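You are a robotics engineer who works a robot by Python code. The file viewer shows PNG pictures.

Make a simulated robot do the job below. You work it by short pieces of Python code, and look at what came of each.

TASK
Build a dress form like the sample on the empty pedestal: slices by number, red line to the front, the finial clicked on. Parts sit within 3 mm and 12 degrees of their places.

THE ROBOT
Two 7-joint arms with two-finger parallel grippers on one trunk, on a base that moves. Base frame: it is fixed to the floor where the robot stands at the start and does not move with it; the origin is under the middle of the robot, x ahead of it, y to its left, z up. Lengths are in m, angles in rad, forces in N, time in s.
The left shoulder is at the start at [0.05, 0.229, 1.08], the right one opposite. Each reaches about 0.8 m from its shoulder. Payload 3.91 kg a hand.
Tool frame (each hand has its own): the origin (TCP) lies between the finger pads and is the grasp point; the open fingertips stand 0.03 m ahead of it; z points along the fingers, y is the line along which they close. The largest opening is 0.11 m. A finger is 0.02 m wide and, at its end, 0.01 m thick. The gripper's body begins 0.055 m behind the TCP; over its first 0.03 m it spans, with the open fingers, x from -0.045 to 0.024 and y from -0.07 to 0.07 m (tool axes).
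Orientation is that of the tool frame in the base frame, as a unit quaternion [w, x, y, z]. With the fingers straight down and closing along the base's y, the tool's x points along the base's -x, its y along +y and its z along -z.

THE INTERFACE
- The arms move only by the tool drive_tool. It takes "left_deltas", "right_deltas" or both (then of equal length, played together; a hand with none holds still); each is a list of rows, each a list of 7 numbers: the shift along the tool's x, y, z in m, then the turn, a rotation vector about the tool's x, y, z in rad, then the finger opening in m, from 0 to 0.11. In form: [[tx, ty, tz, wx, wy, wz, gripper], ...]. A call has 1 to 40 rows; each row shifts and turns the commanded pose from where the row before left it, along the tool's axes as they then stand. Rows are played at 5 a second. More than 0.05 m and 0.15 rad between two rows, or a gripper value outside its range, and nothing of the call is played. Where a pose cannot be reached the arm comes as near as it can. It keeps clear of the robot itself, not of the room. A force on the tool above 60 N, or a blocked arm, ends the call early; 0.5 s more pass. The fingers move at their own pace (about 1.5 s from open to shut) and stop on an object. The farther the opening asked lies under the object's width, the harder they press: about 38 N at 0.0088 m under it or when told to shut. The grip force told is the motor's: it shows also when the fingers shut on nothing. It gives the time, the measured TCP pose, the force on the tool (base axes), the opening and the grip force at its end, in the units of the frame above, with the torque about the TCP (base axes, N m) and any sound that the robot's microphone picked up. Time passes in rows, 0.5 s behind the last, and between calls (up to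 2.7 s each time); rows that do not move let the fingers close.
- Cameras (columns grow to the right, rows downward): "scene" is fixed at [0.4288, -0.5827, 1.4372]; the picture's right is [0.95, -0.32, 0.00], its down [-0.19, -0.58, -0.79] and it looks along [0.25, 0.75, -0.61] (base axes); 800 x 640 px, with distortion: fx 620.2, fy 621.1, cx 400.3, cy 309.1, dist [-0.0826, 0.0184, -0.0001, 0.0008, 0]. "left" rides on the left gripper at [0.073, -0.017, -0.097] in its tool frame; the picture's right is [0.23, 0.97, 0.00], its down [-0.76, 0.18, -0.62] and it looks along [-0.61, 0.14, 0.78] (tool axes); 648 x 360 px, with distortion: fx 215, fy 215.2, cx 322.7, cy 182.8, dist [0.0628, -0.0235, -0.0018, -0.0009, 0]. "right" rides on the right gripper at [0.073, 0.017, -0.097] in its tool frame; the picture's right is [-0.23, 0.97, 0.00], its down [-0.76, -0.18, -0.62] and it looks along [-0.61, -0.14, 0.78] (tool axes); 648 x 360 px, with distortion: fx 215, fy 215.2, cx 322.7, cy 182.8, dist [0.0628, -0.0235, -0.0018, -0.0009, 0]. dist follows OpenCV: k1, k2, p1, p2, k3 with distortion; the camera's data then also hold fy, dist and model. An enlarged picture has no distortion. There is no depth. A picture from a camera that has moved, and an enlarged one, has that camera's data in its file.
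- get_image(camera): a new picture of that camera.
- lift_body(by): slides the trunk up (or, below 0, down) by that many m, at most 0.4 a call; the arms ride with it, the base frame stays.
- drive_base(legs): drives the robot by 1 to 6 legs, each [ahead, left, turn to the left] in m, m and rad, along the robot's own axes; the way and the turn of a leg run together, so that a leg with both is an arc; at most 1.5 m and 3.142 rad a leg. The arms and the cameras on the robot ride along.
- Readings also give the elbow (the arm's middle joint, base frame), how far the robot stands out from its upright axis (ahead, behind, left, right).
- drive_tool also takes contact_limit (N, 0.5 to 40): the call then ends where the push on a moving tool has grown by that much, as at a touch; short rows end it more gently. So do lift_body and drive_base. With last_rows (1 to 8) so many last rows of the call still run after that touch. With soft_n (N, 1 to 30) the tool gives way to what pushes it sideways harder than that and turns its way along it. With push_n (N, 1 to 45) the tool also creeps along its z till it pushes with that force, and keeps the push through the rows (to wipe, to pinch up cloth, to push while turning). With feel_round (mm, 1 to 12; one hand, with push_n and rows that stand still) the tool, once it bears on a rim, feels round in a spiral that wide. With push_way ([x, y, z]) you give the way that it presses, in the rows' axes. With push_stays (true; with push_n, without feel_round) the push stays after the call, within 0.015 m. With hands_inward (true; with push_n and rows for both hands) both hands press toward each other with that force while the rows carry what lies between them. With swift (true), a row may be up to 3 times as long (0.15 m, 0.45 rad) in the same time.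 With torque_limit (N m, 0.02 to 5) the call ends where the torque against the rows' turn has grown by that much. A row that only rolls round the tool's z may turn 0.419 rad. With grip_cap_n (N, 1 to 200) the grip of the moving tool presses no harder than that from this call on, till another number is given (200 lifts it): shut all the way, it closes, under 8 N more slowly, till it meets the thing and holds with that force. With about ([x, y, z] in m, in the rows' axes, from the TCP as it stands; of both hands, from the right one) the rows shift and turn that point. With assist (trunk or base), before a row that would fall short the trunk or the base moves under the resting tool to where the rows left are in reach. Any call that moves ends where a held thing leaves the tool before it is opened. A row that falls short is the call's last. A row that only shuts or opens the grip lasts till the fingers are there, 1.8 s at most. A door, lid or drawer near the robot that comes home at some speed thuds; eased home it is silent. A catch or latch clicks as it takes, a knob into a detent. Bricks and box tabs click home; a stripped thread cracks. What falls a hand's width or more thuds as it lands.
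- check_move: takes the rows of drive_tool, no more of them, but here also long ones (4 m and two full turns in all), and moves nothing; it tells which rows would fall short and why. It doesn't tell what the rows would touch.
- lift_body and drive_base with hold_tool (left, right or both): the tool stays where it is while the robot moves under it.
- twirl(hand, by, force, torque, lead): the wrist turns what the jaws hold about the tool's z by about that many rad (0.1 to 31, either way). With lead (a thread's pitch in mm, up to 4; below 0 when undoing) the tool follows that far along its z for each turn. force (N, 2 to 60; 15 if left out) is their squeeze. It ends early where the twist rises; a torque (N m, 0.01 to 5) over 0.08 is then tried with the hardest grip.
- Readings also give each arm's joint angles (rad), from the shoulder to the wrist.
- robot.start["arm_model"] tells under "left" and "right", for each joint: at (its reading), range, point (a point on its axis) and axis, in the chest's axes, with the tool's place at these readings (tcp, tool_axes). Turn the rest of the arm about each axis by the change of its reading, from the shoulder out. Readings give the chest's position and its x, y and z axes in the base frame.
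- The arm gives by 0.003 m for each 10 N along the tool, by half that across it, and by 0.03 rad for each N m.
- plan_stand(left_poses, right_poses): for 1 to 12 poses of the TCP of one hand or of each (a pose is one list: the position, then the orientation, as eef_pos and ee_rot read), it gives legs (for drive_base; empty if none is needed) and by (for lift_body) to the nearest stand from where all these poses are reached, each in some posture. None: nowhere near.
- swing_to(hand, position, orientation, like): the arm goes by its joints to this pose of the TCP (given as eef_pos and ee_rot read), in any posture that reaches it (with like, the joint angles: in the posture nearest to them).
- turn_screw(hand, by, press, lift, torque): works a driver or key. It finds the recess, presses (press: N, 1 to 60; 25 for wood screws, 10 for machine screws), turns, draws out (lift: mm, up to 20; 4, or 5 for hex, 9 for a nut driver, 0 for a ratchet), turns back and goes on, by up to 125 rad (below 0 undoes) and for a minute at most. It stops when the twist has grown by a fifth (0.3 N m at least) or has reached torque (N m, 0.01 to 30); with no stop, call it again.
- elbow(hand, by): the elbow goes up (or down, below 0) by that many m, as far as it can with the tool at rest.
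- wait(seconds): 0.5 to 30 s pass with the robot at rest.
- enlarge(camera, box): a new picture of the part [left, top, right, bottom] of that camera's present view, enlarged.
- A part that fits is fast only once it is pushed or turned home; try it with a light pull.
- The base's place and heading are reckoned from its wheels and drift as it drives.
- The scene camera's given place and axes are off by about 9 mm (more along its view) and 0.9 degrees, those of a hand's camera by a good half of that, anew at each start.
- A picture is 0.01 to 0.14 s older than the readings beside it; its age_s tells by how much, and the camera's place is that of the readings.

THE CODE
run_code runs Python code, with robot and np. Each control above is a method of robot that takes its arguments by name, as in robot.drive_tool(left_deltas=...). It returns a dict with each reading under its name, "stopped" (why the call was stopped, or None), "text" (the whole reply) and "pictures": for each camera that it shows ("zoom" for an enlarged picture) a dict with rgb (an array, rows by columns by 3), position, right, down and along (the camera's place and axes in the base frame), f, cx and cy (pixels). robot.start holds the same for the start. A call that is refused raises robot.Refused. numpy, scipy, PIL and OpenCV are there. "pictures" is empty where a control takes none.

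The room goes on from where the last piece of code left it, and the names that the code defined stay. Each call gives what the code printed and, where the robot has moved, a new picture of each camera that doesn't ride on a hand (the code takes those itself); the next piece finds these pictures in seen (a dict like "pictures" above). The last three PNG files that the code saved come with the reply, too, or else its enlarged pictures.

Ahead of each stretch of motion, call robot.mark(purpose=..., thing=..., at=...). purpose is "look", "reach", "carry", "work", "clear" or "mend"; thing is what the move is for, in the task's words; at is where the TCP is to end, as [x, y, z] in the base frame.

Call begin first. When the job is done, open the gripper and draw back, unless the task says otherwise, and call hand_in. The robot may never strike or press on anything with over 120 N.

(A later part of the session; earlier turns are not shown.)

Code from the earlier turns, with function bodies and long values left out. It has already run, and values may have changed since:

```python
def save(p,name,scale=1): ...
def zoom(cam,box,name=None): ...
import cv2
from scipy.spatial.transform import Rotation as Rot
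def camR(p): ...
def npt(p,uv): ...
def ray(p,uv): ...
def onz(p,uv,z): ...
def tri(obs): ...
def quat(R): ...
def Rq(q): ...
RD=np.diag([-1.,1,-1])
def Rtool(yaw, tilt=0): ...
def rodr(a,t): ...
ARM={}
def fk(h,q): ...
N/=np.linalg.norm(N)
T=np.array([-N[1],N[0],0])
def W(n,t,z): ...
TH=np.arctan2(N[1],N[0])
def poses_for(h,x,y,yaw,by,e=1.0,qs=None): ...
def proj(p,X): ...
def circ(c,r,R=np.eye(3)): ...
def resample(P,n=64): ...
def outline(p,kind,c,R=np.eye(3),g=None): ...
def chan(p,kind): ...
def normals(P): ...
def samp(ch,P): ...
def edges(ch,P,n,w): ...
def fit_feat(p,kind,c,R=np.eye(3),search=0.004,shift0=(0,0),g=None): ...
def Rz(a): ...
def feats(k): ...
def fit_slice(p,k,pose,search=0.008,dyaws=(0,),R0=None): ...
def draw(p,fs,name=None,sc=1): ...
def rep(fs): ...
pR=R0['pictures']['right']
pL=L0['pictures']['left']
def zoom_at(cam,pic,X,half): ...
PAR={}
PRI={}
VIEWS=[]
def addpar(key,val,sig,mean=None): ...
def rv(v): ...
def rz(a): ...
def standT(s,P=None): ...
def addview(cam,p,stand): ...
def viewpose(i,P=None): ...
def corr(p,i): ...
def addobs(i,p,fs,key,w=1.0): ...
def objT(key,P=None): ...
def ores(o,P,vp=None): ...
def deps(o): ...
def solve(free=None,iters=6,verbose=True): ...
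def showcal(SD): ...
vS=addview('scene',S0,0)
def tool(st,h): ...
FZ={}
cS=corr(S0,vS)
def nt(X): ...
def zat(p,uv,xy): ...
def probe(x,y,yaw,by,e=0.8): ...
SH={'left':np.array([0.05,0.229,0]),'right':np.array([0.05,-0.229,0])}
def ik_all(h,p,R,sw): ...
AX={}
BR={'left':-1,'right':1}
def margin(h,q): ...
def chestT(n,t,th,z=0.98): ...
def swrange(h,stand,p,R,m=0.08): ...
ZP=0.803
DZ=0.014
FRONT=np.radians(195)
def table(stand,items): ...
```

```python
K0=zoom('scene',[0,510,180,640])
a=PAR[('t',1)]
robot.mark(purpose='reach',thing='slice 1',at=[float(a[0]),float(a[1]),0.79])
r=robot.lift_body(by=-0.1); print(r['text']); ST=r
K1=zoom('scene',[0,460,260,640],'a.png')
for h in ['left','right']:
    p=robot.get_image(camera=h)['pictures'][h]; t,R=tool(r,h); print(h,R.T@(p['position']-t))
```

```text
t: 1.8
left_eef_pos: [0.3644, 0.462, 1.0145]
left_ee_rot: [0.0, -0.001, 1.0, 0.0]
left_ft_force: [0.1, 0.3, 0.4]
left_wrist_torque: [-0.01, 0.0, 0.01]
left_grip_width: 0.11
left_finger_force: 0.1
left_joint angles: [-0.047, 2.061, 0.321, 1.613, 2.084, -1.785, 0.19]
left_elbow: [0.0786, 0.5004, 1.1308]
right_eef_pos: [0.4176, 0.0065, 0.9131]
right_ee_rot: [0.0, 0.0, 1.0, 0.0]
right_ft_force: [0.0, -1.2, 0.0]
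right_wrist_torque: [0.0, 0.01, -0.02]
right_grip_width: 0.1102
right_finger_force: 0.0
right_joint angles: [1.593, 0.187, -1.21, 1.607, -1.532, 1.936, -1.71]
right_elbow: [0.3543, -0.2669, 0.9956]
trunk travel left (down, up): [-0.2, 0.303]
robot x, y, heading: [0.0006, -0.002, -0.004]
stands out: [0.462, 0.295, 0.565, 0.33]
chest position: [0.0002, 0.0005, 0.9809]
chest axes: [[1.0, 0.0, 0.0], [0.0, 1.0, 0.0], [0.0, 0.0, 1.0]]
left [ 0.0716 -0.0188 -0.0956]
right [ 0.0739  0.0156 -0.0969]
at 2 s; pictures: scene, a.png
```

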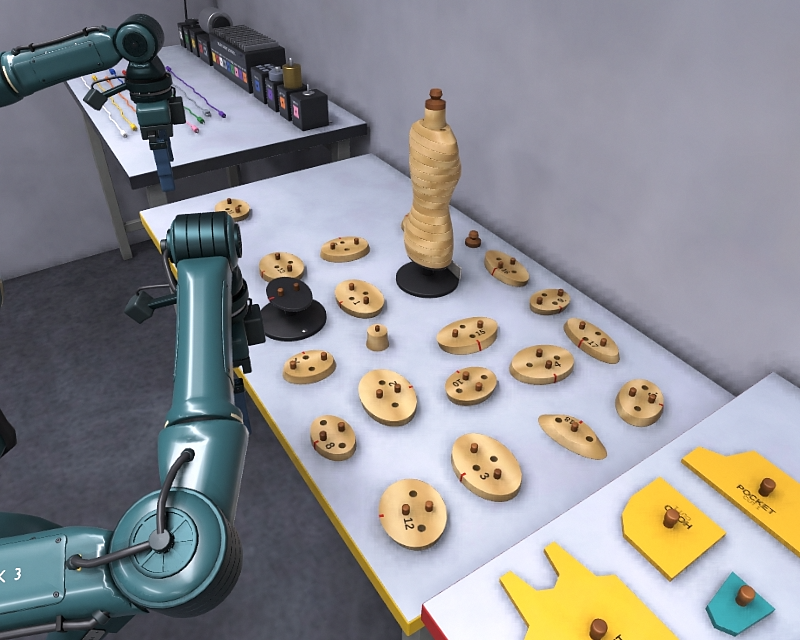

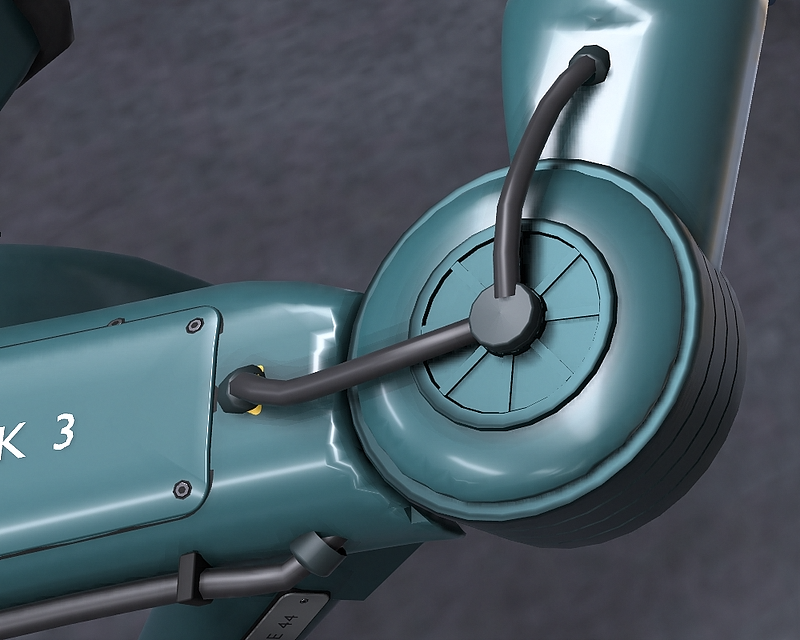

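```python
for y in [-0.08,-0.05,-0.03]:
    out=[]
    for p,uv in [(K0,(421,566)),(K1,(304,600)),(K0,(560,366))]:
        o,d=ray(corr(p,vS),uv); out.append(o+d[0]*(y-o[1])/d[0,1])
    print(np.array(out).ravel())
print(ST['right_ee_rot'],ST['right_eef_pos'],ST['right_joint angles'])
for h,p0 in [('left',pL),('right',pR)]:
    for i in range(2):
        p=robot.get_image(camera=h)['pictures'][h]; print(h,p['position'],p['along'],p['right'],'| start',p0['position'],p0['along'],p0['right'])
    print(fk(h,np.array(ST[h+'_joint angles']))[0],fk(h,np.array(robot.start[h+'_joint angles']))[0])
for k in list(PAR):
    if k[0]=='view': PRI[k]=(np.zeros(6),np.array([0.001]*3+[0.0008]*3))
def look(cam,keys,stand,search=0.006,name=None,vi=None,need=2,dyaws=(0,),add=True,quiet=False):
    pic=robot.get_image(camera=cam)['pictures'][cam]
    if vi is None: vi=vS if cam=='scene' else addview(cam,pic,stand)
    pc=corr(pic,vi); tiles=[]; got={}
    for key in keys:
        k=key[1]; Ro,t=objT(key); depth=(t-pc['position'])@pc['along']
        if depth<0.03: continue
        if cam=='scene': half=66
        else: half=float(np.clip(215*0.05/depth*1.8*np.linalg.norm(t-pc['position'])/depth*0.75,54,160))
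        p=zoom_at(cam,pc,t,half)
        if p is None: continue
        p=corr(p,vi); fs=fit_slice(p,k,PAR[key],search,dyaws,R0=Ro); ng=sum(f['good'] for f in fs)
        if ng<min(need,len(fs)):
            for f in fs: f['good']=False
        elif add: addobs(vi,p,fs,key)
        got[key]=(p,fs)
        g=[f for f in fs if f['good']]
        if not quiet: print(' ',cam,key,rep(fs),np.round(np.mean([f['shift']/f['pxm'] for f in g],0)*1e3,1) if g else '')
        tiles.append(cv2.resize(draw(p,fs),(432,240) if cam!='scene' else (300,240),interpolation=cv2.INTER_AREA))
    if name and tiles:
        while len(tiles)%3: tiles.append(np.zeros_like(tiles[0]))
        save(np.vstack([np.hstack(tiles[i:i+3]) for i in range(0,len(tiles),3)]),name)
    return vi,pic,got
v,_,_=look('left',[('t',k) for k in [0,1,5,7,11,13]],0,name='a.png',need=3)
v,_,_=look('right',[('t',k) for k in [0,2,3,7,8,12]],0,name='b.png',need=3)
SD=solve(); showcal(SD)
```

```text
[ 0.1676 -0.08    0.6002  0.1674 -0.08    0.5886  0.2309 -0.08    0.6872]
[ 0.1515 -0.05    0.5492  0.1512 -0.05    0.5368  0.2187 -0.05    0.6415]
[ 0.1407 -0.03    0.5151  0.1405 -0.03    0.5023  0.2105 -0.03    0.6111]
[0.0, 0.0, 1.0, 0.0] [0.4176, 0.0065, 0.9131] [1.593, 0.187, -1.21, 1.607, -1.532, 1.936, -1.71]
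left [0.2928 0.4431 1.1101] [ 0.607   0.1422 -0.7818] [-0.2275  0.9737  0.0005] | start [0.2917 0.4433 1.2112] [ 0.6072  0.142  -0.7817] [-0.2287  0.9735 -0.0008]
left [0.2928 0.4431 1.1101] [ 0.607   0.1422 -0.7818] [-0.2275  0.9737  0.0005] | start [0.2917 0.4433 1.2112] [ 0.6072  0.142  -0.7817] [-0.2287  0.9735 -0.0008]
[0.3653 0.4613 0.0341] [0.3653 0.4618 0.0336]
right [0.3437 0.0221 1.01  ] [ 0.608  -0.1424 -0.7811] [ 0.228   0.9737 -0.0001] | start [0.3438 0.0237 1.1096] [ 0.6075 -0.142  -0.7816] [ 0.2268  0.9739 -0.0007]
right [0.3437 0.0221 1.01  ] [ 0.608  -0.1424 -0.7811] [ 0.228   0.9737 -0.0001] | start [0.3438 0.0237 1.1096] [ 0.6075 -0.142  -0.7816] [ 0.2268  0.9739 -0.0007]
[ 0.4164  0.0061 -0.0686] [ 0.4168  0.0063 -0.0689]
  left ('t', 0) +[g-0.33 i0.66 s0.27] +[g-0.25 i0.97 s0.43] [ 0.8 -0.5]
  left ('t', 1) +[g-0.25 i1.00 s0.50] +[g-0.26 i1.00 s0.50] +[g-0.18 i1.00 s0.50] +[g-0.15 i1.00 s0.50] [ 0.5 -0.9]
  left ('t', 5) +[g-0.24 i1.00 s0.50] +[g-0.23 i1.00 s0.50] +[g-0.14 i1.00 s0.50] +[g-0.16 i1.00 s0.50] [-0.4 -0.6]
  left ('t', 7) -[g-0.24 i0.59 s0.16] -[g-0.25 i1.00 s0.50] -[g-0.18 i1.00 s0.50] -[g-0.02 i0.50 s0.00] 
  left ('t', 11) +[g-0.23 i1.00 s0.50] +[g-0.22 i1.00 s0.50] +[g-0.15 i1.00 s0.50] +[g-0.17 i1.00 s0.50] [-1.5  0.3]
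  left ('t', 13) +[g-0.21 i1.00 s0.50] +[g-0.21 i1.00 s0.50] +[g-0.15 i1.00 s0.50] +[g-0.14 i1.00 s0.50] [-0.2 -0.4]
  right ('t', 0) -[g-0.01 i0.59 s0.29] -[g-0.16 i0.88 s0.36] 
  right ('t', 2) +[g-0.19 i1.00 s0.50] +[g-0.20 i1.00 s0.50] +[g-0.07 i0.83 s0.46] +[g-0.10 i1.00 s0.50] [-1.7  0.2]
  right ('t', 3) -[g0.16 i0.59 s0.01] -[g-0.75 i0.62 s0.01] -[g-0.31 i0.53 s0.01] -[g0.13 i0.58 s0.02] 
  right ('t', 7) -[g-0.21 i1.00 s0.50] -[g0.53 i0.64 s0.00] -[g-0.10 i0.89 s0.49] -[g-0.04 i0.56 s0.01] 
  right ('t', 8) +[g-0.18 i1.00 s0.50] +[g-0.18 i1.00 s0.50] +[g-0.11 i1.00 s0.50] +[g-0.11 i1.00 s0.50] [-1.5  0.1]
  right ('t', 12) +[g-0.22 i1.00 s0.50] +[g-0.21 i1.00 s0.50] +[g-0.08 i1.00 s0.50] +[g-0.07 i1.00 s0.50] [-1.4 -0.1]
rms 0.16 max 0.6 n 326
('cam', 'scene') [  7.2    5.03 -12.57  -3.51  -3.29  14.39] +- [1.73 3.4  2.83 3.97 2.48 2.76]
('cam', 'left') [ 8.19 -4.1  -2.66  1.86  3.24  9.46] +- [2.06 2.94 3.32 2.73 2.58 2.34]
('cam', 'right') [-1.65 -0.3  -3.8  -7.13 -2.5  -5.28] +- [1.99 2.9  3.32 2.74 2.36 2.19]
('stand', 0) [-0. -0. -0.] +- [0.01 0.01 0.01]
at 2 s; pictures: a.png, b.png
```

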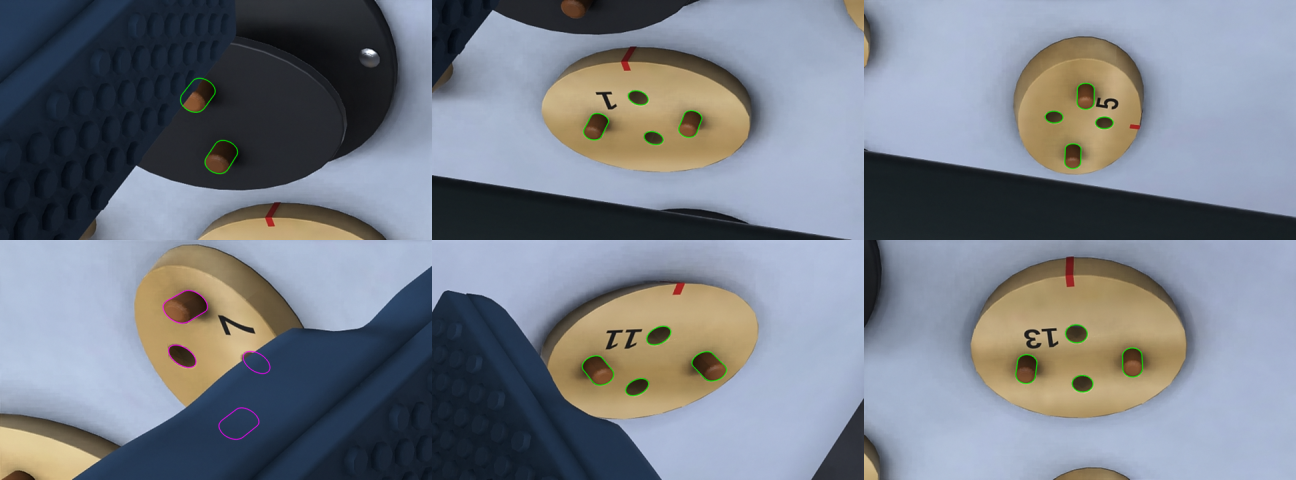

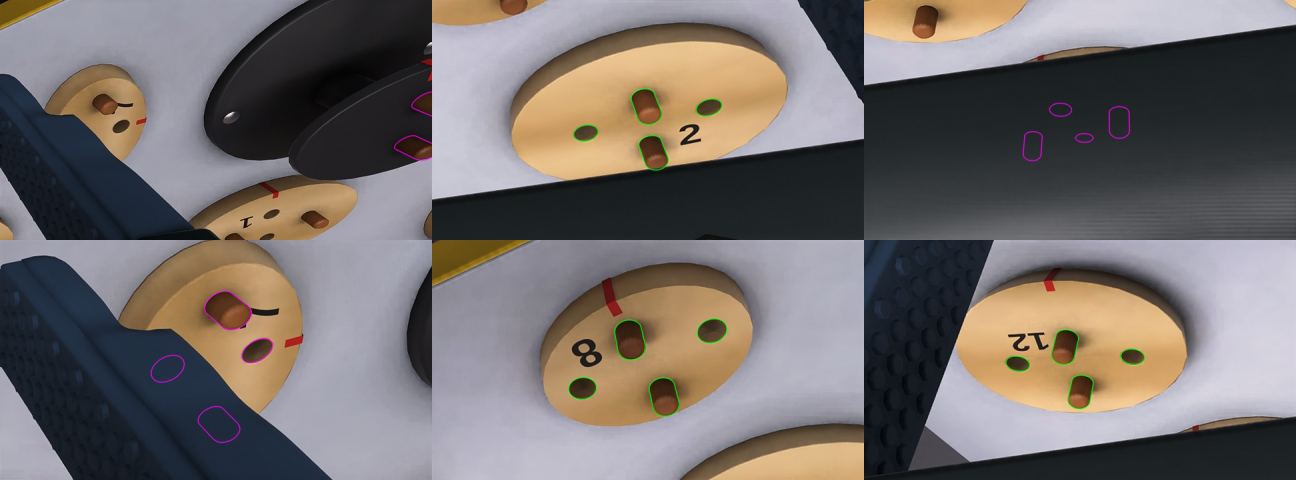

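```python
def leg_to(cur,tgt):
    # cur,tgt: x,y,heading
    D=rz(-cur[2])[:2,:2]@(np.array(tgt[:2])-np.array(cur[:2])); th=tgt[2]-cur[2]
    if abs(th)<1e-4: return [float(D[0]),float(D[1]),0.0]
    V=np.array([[np.sin(th),-(1-np.cos(th))],[1-np.cos(th),np.sin(th)]])/th
    v=np.linalg.solve(V,D); return [float(v[0]),float(v[1]),float(th)]
tgt=np.r_[W(0.19,0.03,0)[:2],TH+np.radians(13)]
lg=leg_to([0,0,0],tgt); print(tgt,lg)
r=robot.drive_base(legs=[lg]); print(r['text']); ST=r
a=zoom('scene',[0,330,360,620],'a.png')
```

```text
[0.1763 0.0769 0.4816] [0.19140912270994373, 0.03295409450765442, 0.48157048279036596]
t: 3.6
left_eef_pos: [0.2965, 0.6543, 1.0136]
left_ee_rot: [0.0, -0.231, 0.973, 0.0]
left_ft_force: [0.1, -0.1, -0.1]
left_wrist_torque: [-0.01, 0.04, 0.0]
left_grip_width: 0.11
left_finger_force: 0.0
left_joint angles: [-0.047, 2.059, 0.321, 1.613, 2.084, -1.785, 0.192]
left_elbow: [0.0223, 0.5596, 1.1337]
right_eef_pos: [0.5466, 0.2715, 0.9118]
right_ee_rot: [0.0, -0.232, 0.973, 0.0]
right_ft_force: [-1.4, -1.1, -1.0]
right_wrist_torque: [0.0, -0.05, 0.03]
right_grip_width: 0.1102
right_finger_force: 0.1
right_joint angles: [1.592, 0.187, -1.211, 1.607, -1.534, 1.934, -1.71]
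right_elbow: [0.6185, 0.0009, 0.9937]
trunk travel left (down, up): [-0.2, 0.303]
robot x, y, heading: [0.1795, 0.0784, 0.471]
stands out: [0.461, 0.295, 0.565, 0.33]
chest position: [0.1776, 0.0786, 0.9805]
chest axes: [[0.8927, 0.4506, 0.0003], [-0.4506, 0.8927, 0.0], [-0.0002, -0.0001, 1.0]]
at 4 s; pictures: scene, a.png
```

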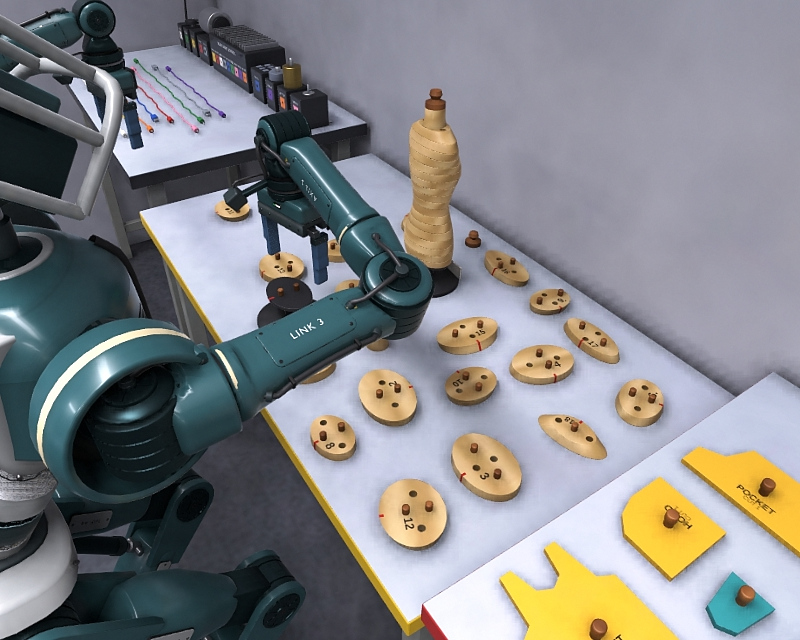

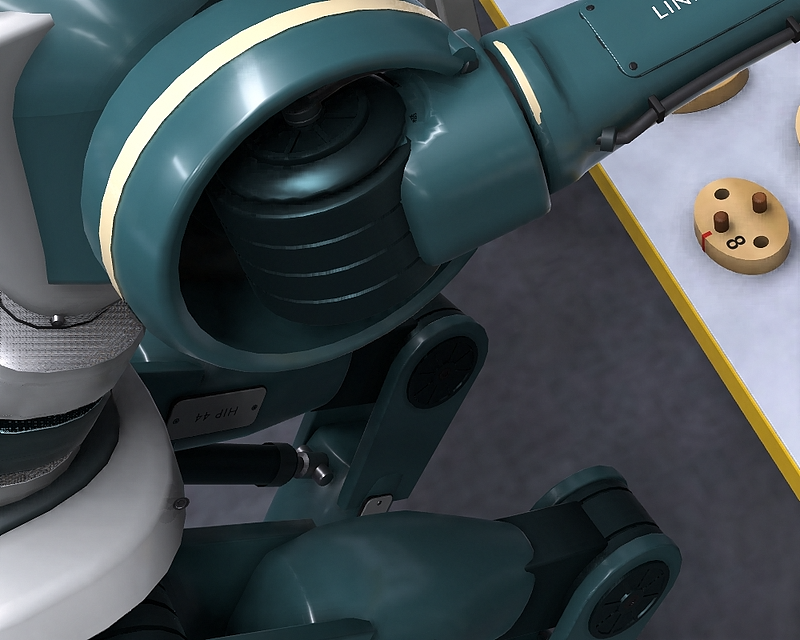

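```python
def newstand(s,prev,sig=(0.01,0.01,0.02)): addpar(('stand',s),PAR[('stand',prev)].copy(),sig)
newstand(1,0)
v,_,g1=look('left',[('t',k) for k in [11,13,5]],1,name='a.png',need=4,search=0.015)
v,_,g2=look('right',[('t',k) for k in [0,1,2,7,8,13]],1,name='b.png',need=4,search=0.015)
SD=solve(); showcal(SD)
for uv,y in [((190,498),0.06),((281,607),-0.14)]:
    o,d=ray(cS,uv); Rb=rz(0.47); ob=Rb.T@(o-[0.178,0.078,0]); db=Rb.T@d[0]; print('knee',ob+db*(y-ob[1])/db[1])
```

```text
left ('t', 11) +[g-0.25 i1.00 s0.50] +[g-0.24 i1.00 s0.50] +[g-0.12 i1.00 s0.50] +[g-0.14 i1.00 s0.50] [-12.5   5.4]
  left ('t', 13) -[g-0.23 i1.00 s0.50] -[g-0.24 i0.78 s0.38] -[g-0.07 i1.00 s0.50] -[g-0.53 i0.59 s0.01] 
  left ('t', 5) -[g-0.43 i0.75 s0.09] -[g0.03 i0.45 s0.00] -[g0.26 i0.75 s0.09] -[g0.49 i0.56 s0.04] 
  right ('t', 0) +[g-0.22 i1.00 s0.50] +[g-0.26 i1.00 s0.44] [-7.4  3.8]
  right ('t', 1) +[g-0.21 i1.00 s0.50] +[g-0.23 i1.00 s0.50] +[g-0.17 i0.98 s0.49] +[g-0.18 i1.00 s0.49] [-8.8  2.4]
  right ('t', 2) +[g-0.20 i1.00 s0.50] +[g-0.20 i1.00 s0.50] +[g-0.06 i1.00 s0.50] +[g-0.06 i1.00 s0.50] [-6.6 -0.7]
  right ('t', 7) +[g-0.23 i1.00 s0.50] +[g-0.21 i1.00 s0.50] +[g0.05 i0.94 s0.49] +[g-0.00 i1.00 s0.50] [-5.1  1.9]
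  right ('t', 8) -[g-0.21 i1.00 s0.50] -[g-0.23 i1.00 s0.50] -[g0.08 i0.61 s0.33] -[g-0.04 i1.00 s0.50] 
  right ('t', 13) +[g-0.28 i1.00 s0.50] +[g-0.24 i0.94 s0.45] +[g-0.35 i0.62 s0.33] +[g-0.27 i1.00 s0.49] [-10.8   5.8]
rms 0.17 max 0.8 n 370
('cam', 'scene') [  6.68   4.98 -12.17  -3.46  -3.67  14.25] +- [1.38 3.34 2.73 3.93 2.3  2.67]
('cam', 'left') [ 9.15 -4.69 -2.64  2.3   3.59  9.55] +- [1.71 2.77 3.26 2.69 2.54 2.27]
('cam', 'right') [-0.81 -1.15 -4.22 -7.25 -1.97 -5.81] +- [1.59 2.72 3.22 2.7  2.32 2.07]
('stand', 0) [ 0. -0. -0.] +- [0.01 0.01 0.01]
('stand', 1) [-5.7   5.42 16.87] +- [1.64 1.54 1.2 ]
knee [0.154  0.06   0.4736]
knee [ 0.189  -0.14    0.3023]
at 4 s; pictures: a.png, b.png
```

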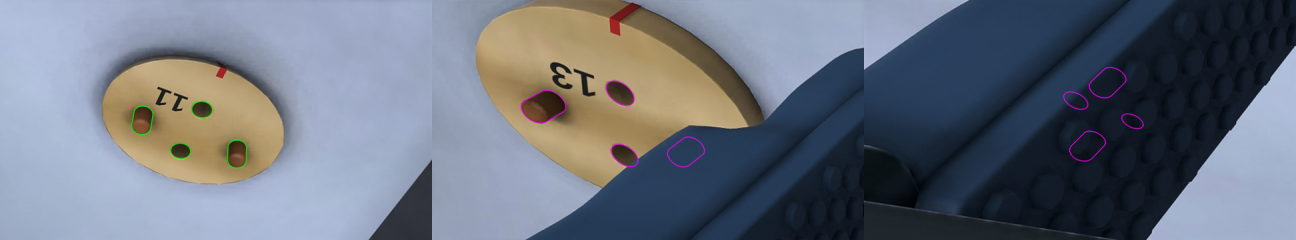

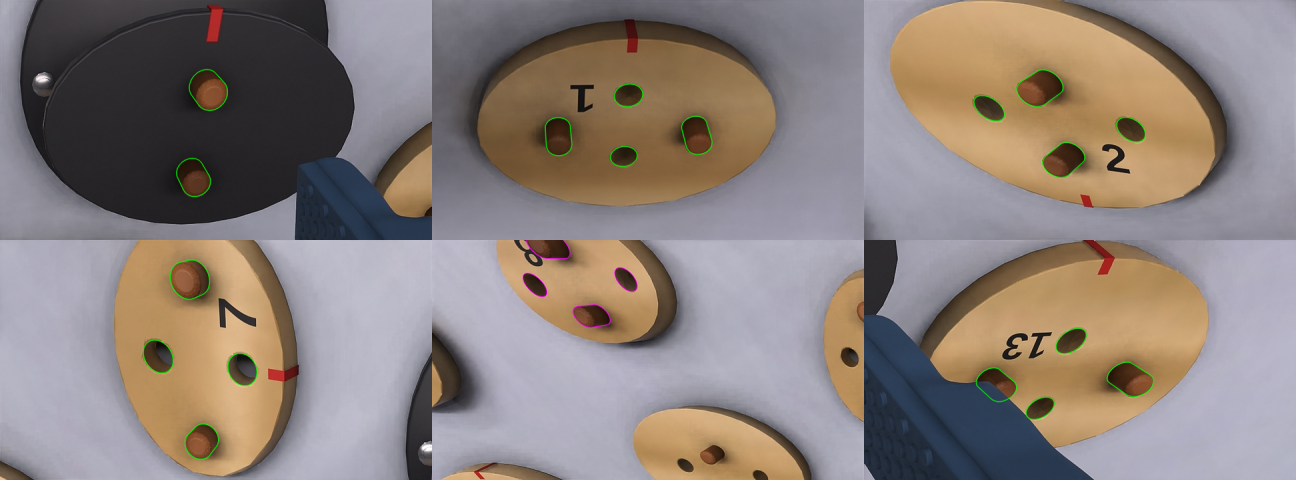

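```python
def basepose(st,s):
    Rs,ts=standT(s); c=Rs@np.array(st['chest position'])+ts; ax=np.array(st['chest axes'][0])
    return np.r_[c[:2],np.arctan2(ax[1],ax[0])+PAR[('stand',s)][2]]
b=basepose(ST,1); print(b,b[:2]@N[:2],b[:2]@T[:2],np.degrees(b[2]-TH))
def q7s(h,stand,p,R):
    Rc,c=chestT(*stand); out=[]
    for sw in [-15,0,20,40,60]:
        r=ik_all(h,Rc.T@(p-c),Rc.T@R,np.radians(sw))
        if not r: out.append('  far'); continue
        m=margin(h,r[0])[:6]; out.append('%4.0f%s'%(np.degrees(r[0][6]),' ' if m.min()>0.05 else 'abcdef'[m.argmin()]))
    return ''.join(out)+(' e%.2f'%r[0][3] if r else '')
def table(stand,items):
    print(stand)
    for k,h in items:
        a=PAR[('t',k)]
        for off in ([0,180] if k%2 else [90,270]):
            o=np.radians(off); pk=a[:3]+[0,0,0.0315]; pl=np.r_[PAR[('t',0)][:2],ZP+k*DZ+0.045]
            print('%2d %-5s psi pick %4.0f place %4.0f'%(k,h,(np.degrees(a[3]+o)+180)%360-180,(np.degrees(FRONT+o)+180)%360-180),q7s(h,stand,pk,Rtool(a[3]+o)),'|',q7s(h,stand,pl,Rtool(FRONT+o)))
it=[(1,'right'),(2,'right'),(3,'right'),(4,'right'),(5,'left'),(6,'right'),(7,'right'),(7,'left')]
table((0.285,0.04,13),it)
table((0.29,0.02,13),it)
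```

```text
[0.176  0.0782 0.4843] 0.19004405267801375 0.0313203436220824 13.157595854880851
(0.285, 0.04, 13)
 1 right psi pick -164 place -165   87   88   86   80   70  e1.50 |  112  112  108  100   88  e1.78
 1 right psi pick   16 place   15  -93  -92  -94 -100 -110  e1.50 |  -68  -68  -72  -80  -92  e1.78
 2 right psi pick   95 place  -75 -171 -170 -171 -175c 174c e2.38 |   23   22   17    9   -3  e1.77
 2 right psi pick  -85 place  105    9   10    9    5c  -6c e2.38 | -157 -158 -163 -171  177  e1.77
 3 right psi pick -167 place -165   48   49a  48a  43c  31c e2.23 |  113  111  107   99   86  e1.75
 3 right psi pick   13 place   15 -132 -131a-132a-137c-149c e2.23 |  -67  -69  -73  -81  -94  e1.75
 4 right psi pick    2 place  -75 -127 -126 -128 -134 -143c e1.35 |   23   21   16    8   -5  e1.74
 4 right psi pick -178 place  105   53   54   52   46   37c e1.35 | -157 -159 -164 -172  175  e1.74
 5 left  psi pick   94 place -165  110  111  110  104   95c e1.33 |  -97f-101 -108 -118 -132  e2.06
 5 left  psi pick  -86 place   15  -70  -69  -70  -76  -85c e1.33 |   83f  79   72   62   48  e2.06
 6 right psi pick   42 place  -75  160  160  159  156  150c e0.71 |   23f  20   15    6   -6  e1.70
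 6 right psi pick -138 place  105  -20  -20  -21  -24  -30c e0.71 | -157f-160 -165 -174  174  e1.70
 7 right psi pick   97 place -165 -143 -142 -144 -148 -159  e2.33 |  113f 110  104   96   83  e1.68
 7 right psi pick  -83 place   15   37   38   36   32   21  e2.33 |  -67f -70  -76  -84  -97  e1.68
 7 left  psi pick   97 place -165  180 -179  179  174  162  e2.01 |  -97f-101 -109 -120 -134  e2.02
 7 left  psi pick  -83 place   15   -0    1   -1   -6  -18  e2.01 |   83f  79   71   60   46  e2.02
(0.29, 0.02, 13)
 1 right psi pick -164 place -165   87   88   86   81   70  e1.44 |  112  112  108  101   88  e1.71
 1 right psi pick   16 place   15  -93  -92  -94  -99 -110  e1.44 |  -68  -68  -72  -79  -92  e1.71
 2 right psi pick   95 place  -75 -167 -166 -167 -171  178c e2.37 |   22   21   17   10   -2  e1.70
 2 right psi pick  -85 place  105   13   14   13    9   -2c e2.37 | -158 -159 -163 -170  178  e1.70
 3 right psi pick -167 place -165   53   53a  52c  48c  36c e2.27 |  112  111  107   99   87  e1.69
 3 right psi pick   13 place   15 -127 -127a-128c-132c-144c e2.27 |  -68  -69  -73  -81  -93  e1.69
 4 right psi pick    2 place  -75 -124 -123 -125 -131 -141c e1.37 |   22   21   16    8   -4  e1.67
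 4 right psi pick -178 place  105   56   57   55   49   39c e1.37 | -158 -159 -164 -172  176  e1.67
 5 left  psi pick   94 place -165  108  109  108  102   93c e1.34 |  -99f-103 -110 -120 -135  e2.10
 5 left  psi pick  -86 place   15  -72  -71  -72  -78  -87c e1.34 |   81f  77   70   60   45  e2.10
 6 right psi pick   42 place  -75  164  165  164  160  154c e0.81 |   22f  20   15    7   -5  e1.63
 6 right psi pick -138 place  105  -16  -15  -16  -20  -26c e0.81 | -158f-160 -165 -173  175  e1.63
 7 right psi pick   97 place -165 -141 -141 -142 -146 -158  e2.28 |  112f 110  105   96   84  e1.61
 7 right psi pick  -83 place   15   39   39   38   34   22  e2.28 |  -68f -70  -75  -84  -96  e1.61
 7 left  psi pick   97 place -165  180 -179  179  174  162  e2.08 |  -98f-103 -111 -122 -137  e2.05
 7 left  psi pick  -83 place   15   -0    1   -1   -6  -18  e2.08 |   82f  77   69   58   43  e2.05
at 4 s; pictures: none, as the robot has not moved
```

```python
tgt=np.r_[W(0.288,0.05,0)[:2],TH+np.radians(13)]
lg=leg_to(b,tgt); lg[2]=0.0; print(lg)
r=robot.drive_base(legs=[lg]); print(r['text']); ST=r
newstand(2,1)
v,picR,g2=look('right',[('t',k) for k in [1,2,4,5,10,13,15]],2,name='b.png',need=4,search=0.012)
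v2,picL,g1=look('left',[('t',k) for k in [11,13,5,0]],2,name='a.png',need=4,search=0.012)
SD=solve(); showcal(SD); b=basepose(ST,2); print(b[:2]@N[:2],b[:2]@T[:2],np.degrees(b[2]-TH))
save(picR,'c.png',2)
```

```text
[0.09964201493054385, -0.003971436552422699, 0.0]
t: 5.0
left_eef_pos: [0.387, 0.6956, 1.0134]
left_ee_rot: [0.0, -0.231, 0.973, 0.0]
left_ft_force: [0.4, -0.2, 0.1]
left_wrist_torque: [-0.01, -0.02, 0.04]
left_grip_width: 0.11
left_finger_force: 0.0
left_joint angles: [-0.047, 2.059, 0.321, 1.614, 2.082, -1.785, 0.192]
left_elbow: [0.1117, 0.5978, 1.1323]
right_eef_pos: [0.6379, 0.3123, 0.9113]
right_ee_rot: [0.0, -0.232, 0.973, 0.0]
right_ft_force: [-0.6, -0.2, -0.1]
right_wrist_torque: [-0.01, 0.02, 0.02]
right_grip_width: 0.1102
right_finger_force: 0.1
right_joint angles: [1.592, 0.187, -1.211, 1.609, -1.534, 1.934, -1.71]
right_elbow: [0.7094, 0.0443, 0.9939]
trunk travel left (down, up): [-0.2, 0.303]
robot x, y, heading: [0.2738, 0.118, 0.47]
stands out: [0.462, 0.295, 0.565, 0.33]
chest position: [0.2683, 0.1197, 0.9805]
chest axes: [[0.8928, 0.4505, -0.0002], [-0.4505, 0.8928, -0.0001], [0.0001, 0.0001, 1.0]]
  right ('t', 1) +[g-0.16 i1.00 s0.50] +[g-0.16 i1.00 s0.50] +[g-0.02 i1.00 s0.50] +[g-0.02 i1.00 s0.50] [-0.1 -0.3]
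  right ('t', 2) +[g-0.23 i1.00 s0.50] +[g-0.22 i1.00 s0.50] +[g-0.10 i1.00 s0.50] +[g-0.09 i1.00 s0.50] [ 0.4 -0.2]
  right ('t', 4) +[g-0.22 i1.00 s0.50] +[g-0.20 i1.00 s0.50] +[g-0.13 i1.00 s0.50] +[g-0.14 i1.00 s0.50] [ 1.4 -0.9]
  right ('t', 5) -[g-0.05 i0.52 s0.00] -[g-0.42 i0.72 s0.02] -[g-0.43 i0.67 s0.16] -[g-0.50 i0.66 s0.09] 
  right ('t', 10) +[g-0.21 i1.00 s0.50] +[g-0.21 i1.00 s0.50] +[g-0.08 i1.00 s0.50] +[g-0.10 i1.00 s0.50] [ 0.6 -0.5]
  right ('t', 13) +[g-0.20 i1.00 s0.50] +[g-0.19 i1.00 s0.50] +[g-0.09 i0.97 s0.48] +[g-0.13 i0.98 s0.49] [-0.5 -0. ]
  right ('t', 15) -[g-0.18 i1.00 s0.50] -[g-0.29 i0.41 s0.06] -[g-0.42 i0.56 s0.05] -[g-0.14 i1.00 s0.50] 
  left ('t', 11) +[g-0.17 i1.00 s0.50] +[g-0.16 i1.00 s0.50] +[g-0.07 i1.00 s0.49] +[g-0.10 i1.00 s0.50] [-1.2  1.1]
  left ('t', 13) +[g-0.21 i1.00 s0.50] +[g-0.20 i1.00 s0.50] +[g-0.11 i0.97 s0.49] +[g-0.08 i0.94 s0.48] [-1.9  0.2]
  left ('t', 5) -[g0.03 i0.52 s0.09] -[g-0.20 i1.00 s0.50] -[g-0.11 i1.00 s0.50] -[g-0.09 i0.55 s0.14] 
rms 0.19 max 0.9 n 426
('cam', 'scene') [  6.69   4.72 -11.81  -3.4   -3.75  14.23] +- [1.16 3.27 2.62 3.89 2.19 2.6 ]
('cam', 'left') [ 9.1  -4.56 -2.52  2.46  3.38  9.76] +- [1.45 2.71 3.21 2.66 2.49 2.2 ]
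('cam', 'right') [-0.69 -1.38 -4.06 -7.32 -1.83 -6.23] +- [1.29 2.64 3.17 2.67 2.3  2.01]
('stand', 0) [ 0. -0. -0.] +- [0.01 0.01 0.01]
('stand', 1) [-5.65  5.65 16.85] +- [1.6  1.5  1.13]
('stand', 2) [-6.12  5.71 18.  ] +- [1.7  1.61 0.99]
0.2876949653462993 0.04994959906817827 13.21446878068967
at 5 s; pictures: scene, b.png, a.png, c.png
```

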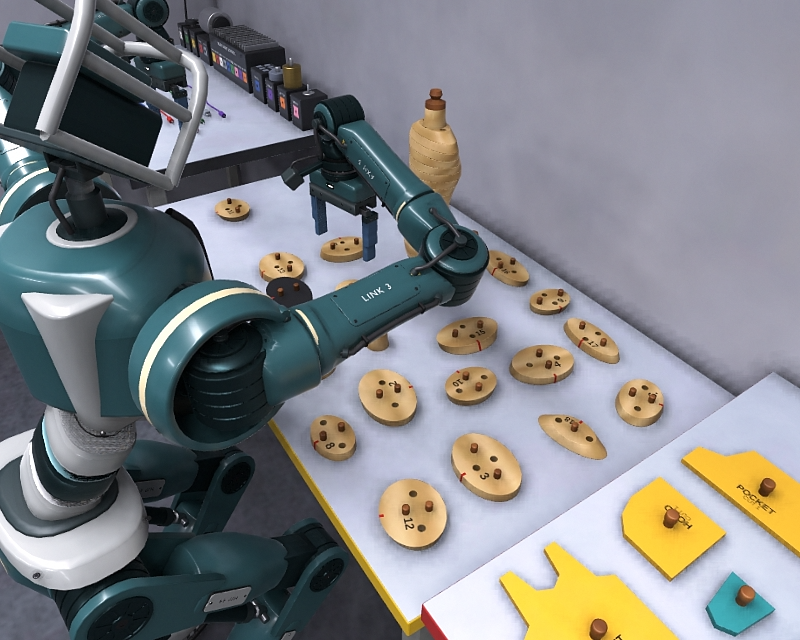

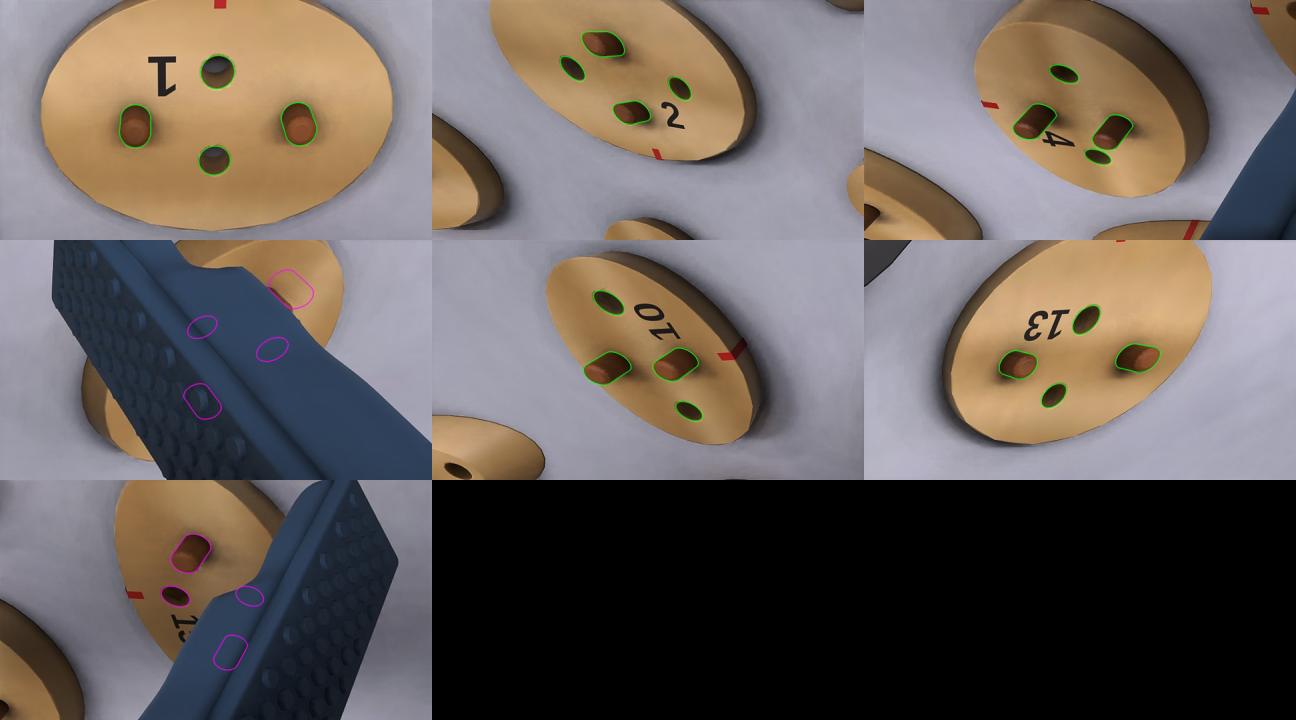

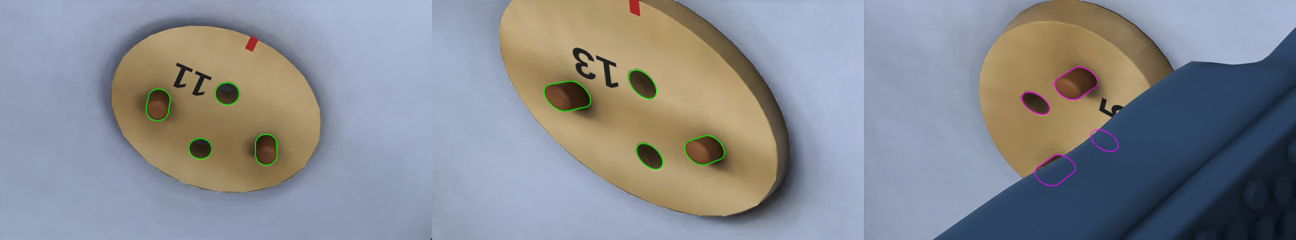

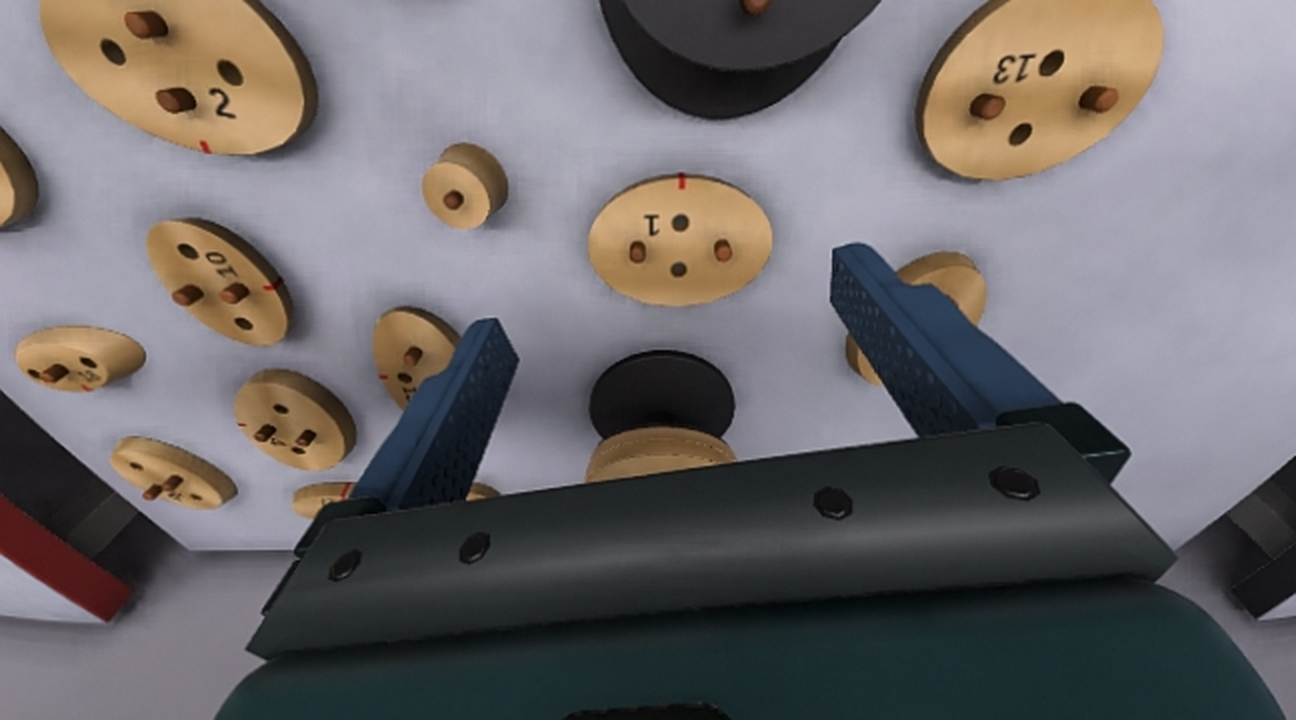

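```python
from scipy.interpolate import BSpline
STAND=2
def mount(h):
    s=1 if h=='right' else -1; az=np.arctan2(0.017,0.073)*s; tl=np.radians(38.59)
    al=np.array([-np.sin(tl)*np.cos(az),-np.sin(tl)*np.sin(az),np.cos(tl)]); rt=np.array([-np.sin(az),np.cos(az),0])
    return np.array([0.073,0.017*s,-0.097]),np.stack([rt,np.cross(al,rt),al],1)
def mountc(h):
    p,R=mount(h); c=PAR[('cam',h)]; return p+R@c[3:],R@rv(c[:3])
def tool_from_view(i):
    h=VIEWS[i]['cam']; pos,R=viewpose(i); pm,Rm=mountc(h); Rt=R@Rm.T; return pos-Rt@pm,Rt
def tool_read(st,h):
    Rs,ts=standT(STAND); t,R=tool(st,h); return Rs@t+ts,Rs@R
def psitilt(R,near):
    y=R[:,1]; psi=np.arctan2(-y[0],y[1]); psi+=2*np.pi*round((near-psi)/(2*np.pi))
    z=rz(-psi)@R[:,2]; return psi,np.arctan2(z[0],-z[2])
CUR={}
def anchor(h,p,R,g=None):
    old=CUR.get(h,dict(psi=0,g=0.11)); psi,tl=psitilt(R,old['psi']); CUR[h]=dict(p=np.array(p),R=np.array(R),psi=psi,tilt=tl,g=old['g'] if g is None else g)
def ease(u,a=0.3,b=0.35):
    x=np.linspace(0,1,401); v=np.ones_like(x)
    v=np.where(x<a,np.sin(x/a*np.pi/2)**1.5,v); v=np.where(x>1-b,np.sin(np.clip(1-x,0,1)/b*np.pi/2)**1.5,v)
    s=np.r_[0,np.cumsum((v[1:]+v[:-1])/2)]; return np.interp(np.clip(u,0,1),x,s/s[-1])
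def curve(C):
    C=np.array(C,float); k=min(3,len(C)-1); kn=np.r_[np.zeros(k),np.linspace(0,1,len(C)-k+1),np.ones(k)]
    P=BSpline(kn,C,k)(np.linspace(0,1,400)); s=np.r_[0,np.cumsum(np.linalg.norm(np.diff(P,axis=0),axis=1))+1e-12*np.arange(1,400)]
    return (lambda f: np.stack([np.interp(f*s[-1],s,P[:,j]) for j in range(3)],-1)),s[-1]
def plan(h,pts,psi=None,tilt=0.0,g=None,rot=(0,1),grp=(0,0.7),vmax=0.04,wmax=0.145,n=None,R1=None,start=None):
    c=start or CUR[h]; psi=c['psi'] if psi is None else psi; g=c['g'] if g is None else g
    f,L=curve([c['p']]+list(pts)); e0=Rot.from_matrix(Rtool(c['psi'],c['tilt']).T@c['R']).as_rotvec()
    e1=np.zeros(3) if R1 is None else Rot.from_matrix(Rtool(psi,tilt).T@R1).as_rotvec()
    for m in ([n] if n else range(2,120)):
        u=np.arange(m+1)/m; P=f(ease(u)); w=ease((u-rot[0])/(rot[1]-rot[0]),0.2,0.2); gg=c['g']+(g-c['g'])*np.clip((u-grp[0])/(grp[1]-grp[0]),0,1)
        Rs=[Rtool(c['psi']+(psi-c['psi'])*x,c['tilt']+(tilt-c['tilt'])*x)@rv(e0*(1-x)+e1*x) for x in w]
        rows=[np.r_[Rs[i].T@(P[i+1]-P[i]),Rot.from_matrix(Rs[i].T@Rs[i+1]).as_rotvec(),gg[i+1]] for i in range(m)]
        A=np.array(rows)
        if np.linalg.norm(A[:,:3],axis=1).max()<=vmax and np.linalg.norm(A[:,3:6],axis=1).max()<=wmax and (n or m>=min(8,2+L/0.012)): break
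    return dict(h=h,rows=A,P=P,Rs=Rs,end=dict(p=P[-1],R=Rs[-1],psi=psi,tilt=tilt,g=g))
def join(*pl): return dict(h=pl[0]['h'],rows=np.vstack([p['rows'] for p in pl]),P=np.vstack([pl[0]['P']]+[p['P'][1:] for p in pl[1:]]),Rs=pl[0]['Rs']+[R for p in pl[1:] for R in p['Rs'][1:]],end=pl[-1]['end'])
def hold(h,g,n=1,start=None):
    c=dict(start or CUR[h]); c['g']=g; return dict(h=h,rows=np.array([[0,0,0,0,0,0,g]]*n,float),P=np.array([c['p']]*(n+1)),Rs=[c['R']]*(n+1),end=c)
def swivel(h,q):
    _,_,P,_=fk(h,np.array(q)); u=P[5]-P[1]; u/=np.linalg.norm(u); sg=1 if h=='left' else -1
    out=sg*np.cross([0,0,1.],u); out/=np.linalg.norm(out); up=sg*np.cross(u,out); e=P[3]-P[1]; return np.degrees(np.arctan2(e@up,e@out))
def brief(r,h):
    p,R=tool_read(r,h); q=np.array(r[h+'_joint angles']); Rs,ts=standT(STAND)
    print('[%s] t=%.1f stop=%s pos'%(h,r['t'],r['stopped']),p,'err mm',np.round((p-CUR[h]['p'])*1e3,1),'rot mrad',np.round(Rot.from_matrix(R@CUR[h]['R'].T).as_rotvec()*1e3,0),'F',r[h+'_ft_force'],'w',r[h+'_grip_width'],'gf',r[h+'_finger_force'])
    print('    q',np.round(q,2),'sw %.0f'%swivel(h,q),'elbow ntz',np.round(nt(Rs@np.array(r[h+'_elbow'])+ts)[0],3),'chest z %.3f'%r['chest position'][2], [l for l in r['text'].split('\n') if not any(l.startswith(x) for x in ('t:','left_','right_','trunk travel','robot x','stands out','chest '))])
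def args(pls):
    m=max(len(p['rows']) for p in pls); kw={}
    for p in pls:
        A=p['rows']; A=np.vstack([A]+[[0,0,0,0,0,0,A[-1,6]]]*(m-len(A))); kw[p['h']+'_deltas']=[[float(x) for x in r] for r in A]
    return kw
def check(*pls):
    t=robot.check_move(**args(pls))['text']; return t
def go(*pls,force=False,**kw):
    global ST
    t=check(*pls)
    if 'every row is in reach' not in t or 'short' in t:
        print('CHECK:',t)
        if not force: raise RuntimeError('not in reach')
    r=robot.drive_tool(**args(pls),**kw); ST=r
    for p in pls: CUR[p['h']]=dict(p['end']); brief(r,p['h'])
    return r
def mark(purpose,thing,at):
    Rs,ts=standT(STAND); robot.mark(purpose=purpose,thing=thing,at=[round(float(x),4) for x in Rs.T@(np.array(at)-ts)])
UP=np.array([0,0,1.])
anchor('right',*tool_from_view(v),g=0.11); anchor('left',*tool_from_view(v2),g=0.11)
print(CUR['right'],tool_read(ST,'right')[0])
a=PAR[('t',1)]; tgt=a[:3]+UP*0.062
pl=plan('right',[tgt+UP*0.05,tgt],psi=a[3]+np.pi,g=0.08); print(len(pl['rows']))
mark('reach','slice 1',a[:3]+UP*0.0315)
go(pl)
v,picR,g2=look('right',[('t',k) for k in [1,2,4,5,10,13,15]],2,name='b.png',need=4,search=0.005)
SD=solve(); showcal(SD); print(tool_from_view(v)[0]-CUR['right']['p'])
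pc=corr(picR,v); t,R=tool_from_view(v)
for s in [-1,1]: FZ['right',s,0.08]=zoom_at('right',pc,t+R@np.array([0,s*0.04,0.02]),54)
save(np.hstack([FZ['right',s,0.08]['rgb'] for s in [-1,1]]),'a.png'); save(picR,'c.png',2)
```

```text
{'p': array([0.6309, 0.3195, 0.9111]), 'R': array([[-0.885 , -0.4656, -0.0012],
       [-0.4656,  0.885 , -0.0006],
       [ 0.0013, -0.    , -1.    ]]), 'psi': np.float64(0.4842904406332389), 'tilt': np.float64(-0.0013116759000393957), 'g': 0.11} [0.6319 0.32   0.9113]
code29:22: RuntimeWarning: invalid value encountered in power
  v=np.where(x<a,np.sin(x/a*np.pi/2)**1.5,v); v=np.where(x>1-b,np.sin(np.clip(1-x,0,1)/b*np.pi/2)**1.5,v)
8
[right] t=7.0 stop=None pos [0.6563 0.34   0.8185] err mm [-0.   0.3 -0.4] rot mrad [ 0.  0. -2.] F [0.5, 0.4, -0.5] w 0.0796 gf 0.1
    q [ 1.56  0.21 -1.47  1.54 -1.58  1.67 -1.6 ] sw -4 elbow ntz [ 0.697 -0.132  0.977] chest z 0.981 ["right joints allow a turn about the tool's z of: [4.538, -1.396]"]
  right ('t', 1) +[g-0.09 i1.00 s0.50] +[g-0.10 i1.00 s0.50] +[g0.02 i1.00 s0.50] +[g0.06 i1.00 s0.50] [ 1.3 -0.1]
  right ('t', 4) -[g-0.41 i0.69 s0.10] -[g-0.15 i1.00 s0.50] -[g-0.03 i1.00 s0.50] -[g-0.02 i0.94 s0.50] 
  right ('t', 5) +[g-0.13 i1.00 s0.50] +[g-0.11 i1.00 s0.50] +[g0.04 i0.89 s0.45] +[g0.02 i1.00 s0.50] [ 3.2 -0.1]
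  right ('t', 10) +[g-0.19 i1.00 s0.50] +[g-0.21 i1.00 s0.50] +[g0.02 i0.89 s0.46] +[g-0.03 i1.00 s0.50] [-0.1  0.6]
  right ('t', 15) -[g-0.16 i1.00 s0.50] -[g-0.18 i0.64 s0.33] -[g-0.01 i0.53 s0.03] -[g-0.06 i1.00 s0.50] 
rms 0.20 max 1.0 n 450
('cam', 'scene') [  7.78   3.4  -14.01   0.71  -4.69  17.64] +- [1.1  3.08 2.49 2.61 1.75 1.72]
('cam', 'left') [ 8.07 -2.93 -4.3   3.11  5.64 12.02] +- [1.38 2.57 3.05 1.78 2.07 1.84]
('cam', 'right') [-1.76  0.36 -5.59 -4.83  0.55 -3.37] +- [1.16 2.47 3.01 1.77 1.42 1.31]
('stand', 0) [-0. -0. -0.] +- [0.01 0.01 0.01]
('stand', 1) [-5.04  4.07 16.72] +- [1.4  1.12 1.12]
('stand', 2) [-5.52  4.27 17.52] +- [1.45 1.24 0.9 ]
[ 0.0007 -0.001   0.0009]
at 7 s; pictures: scene, b.png, a.png, c.png
```

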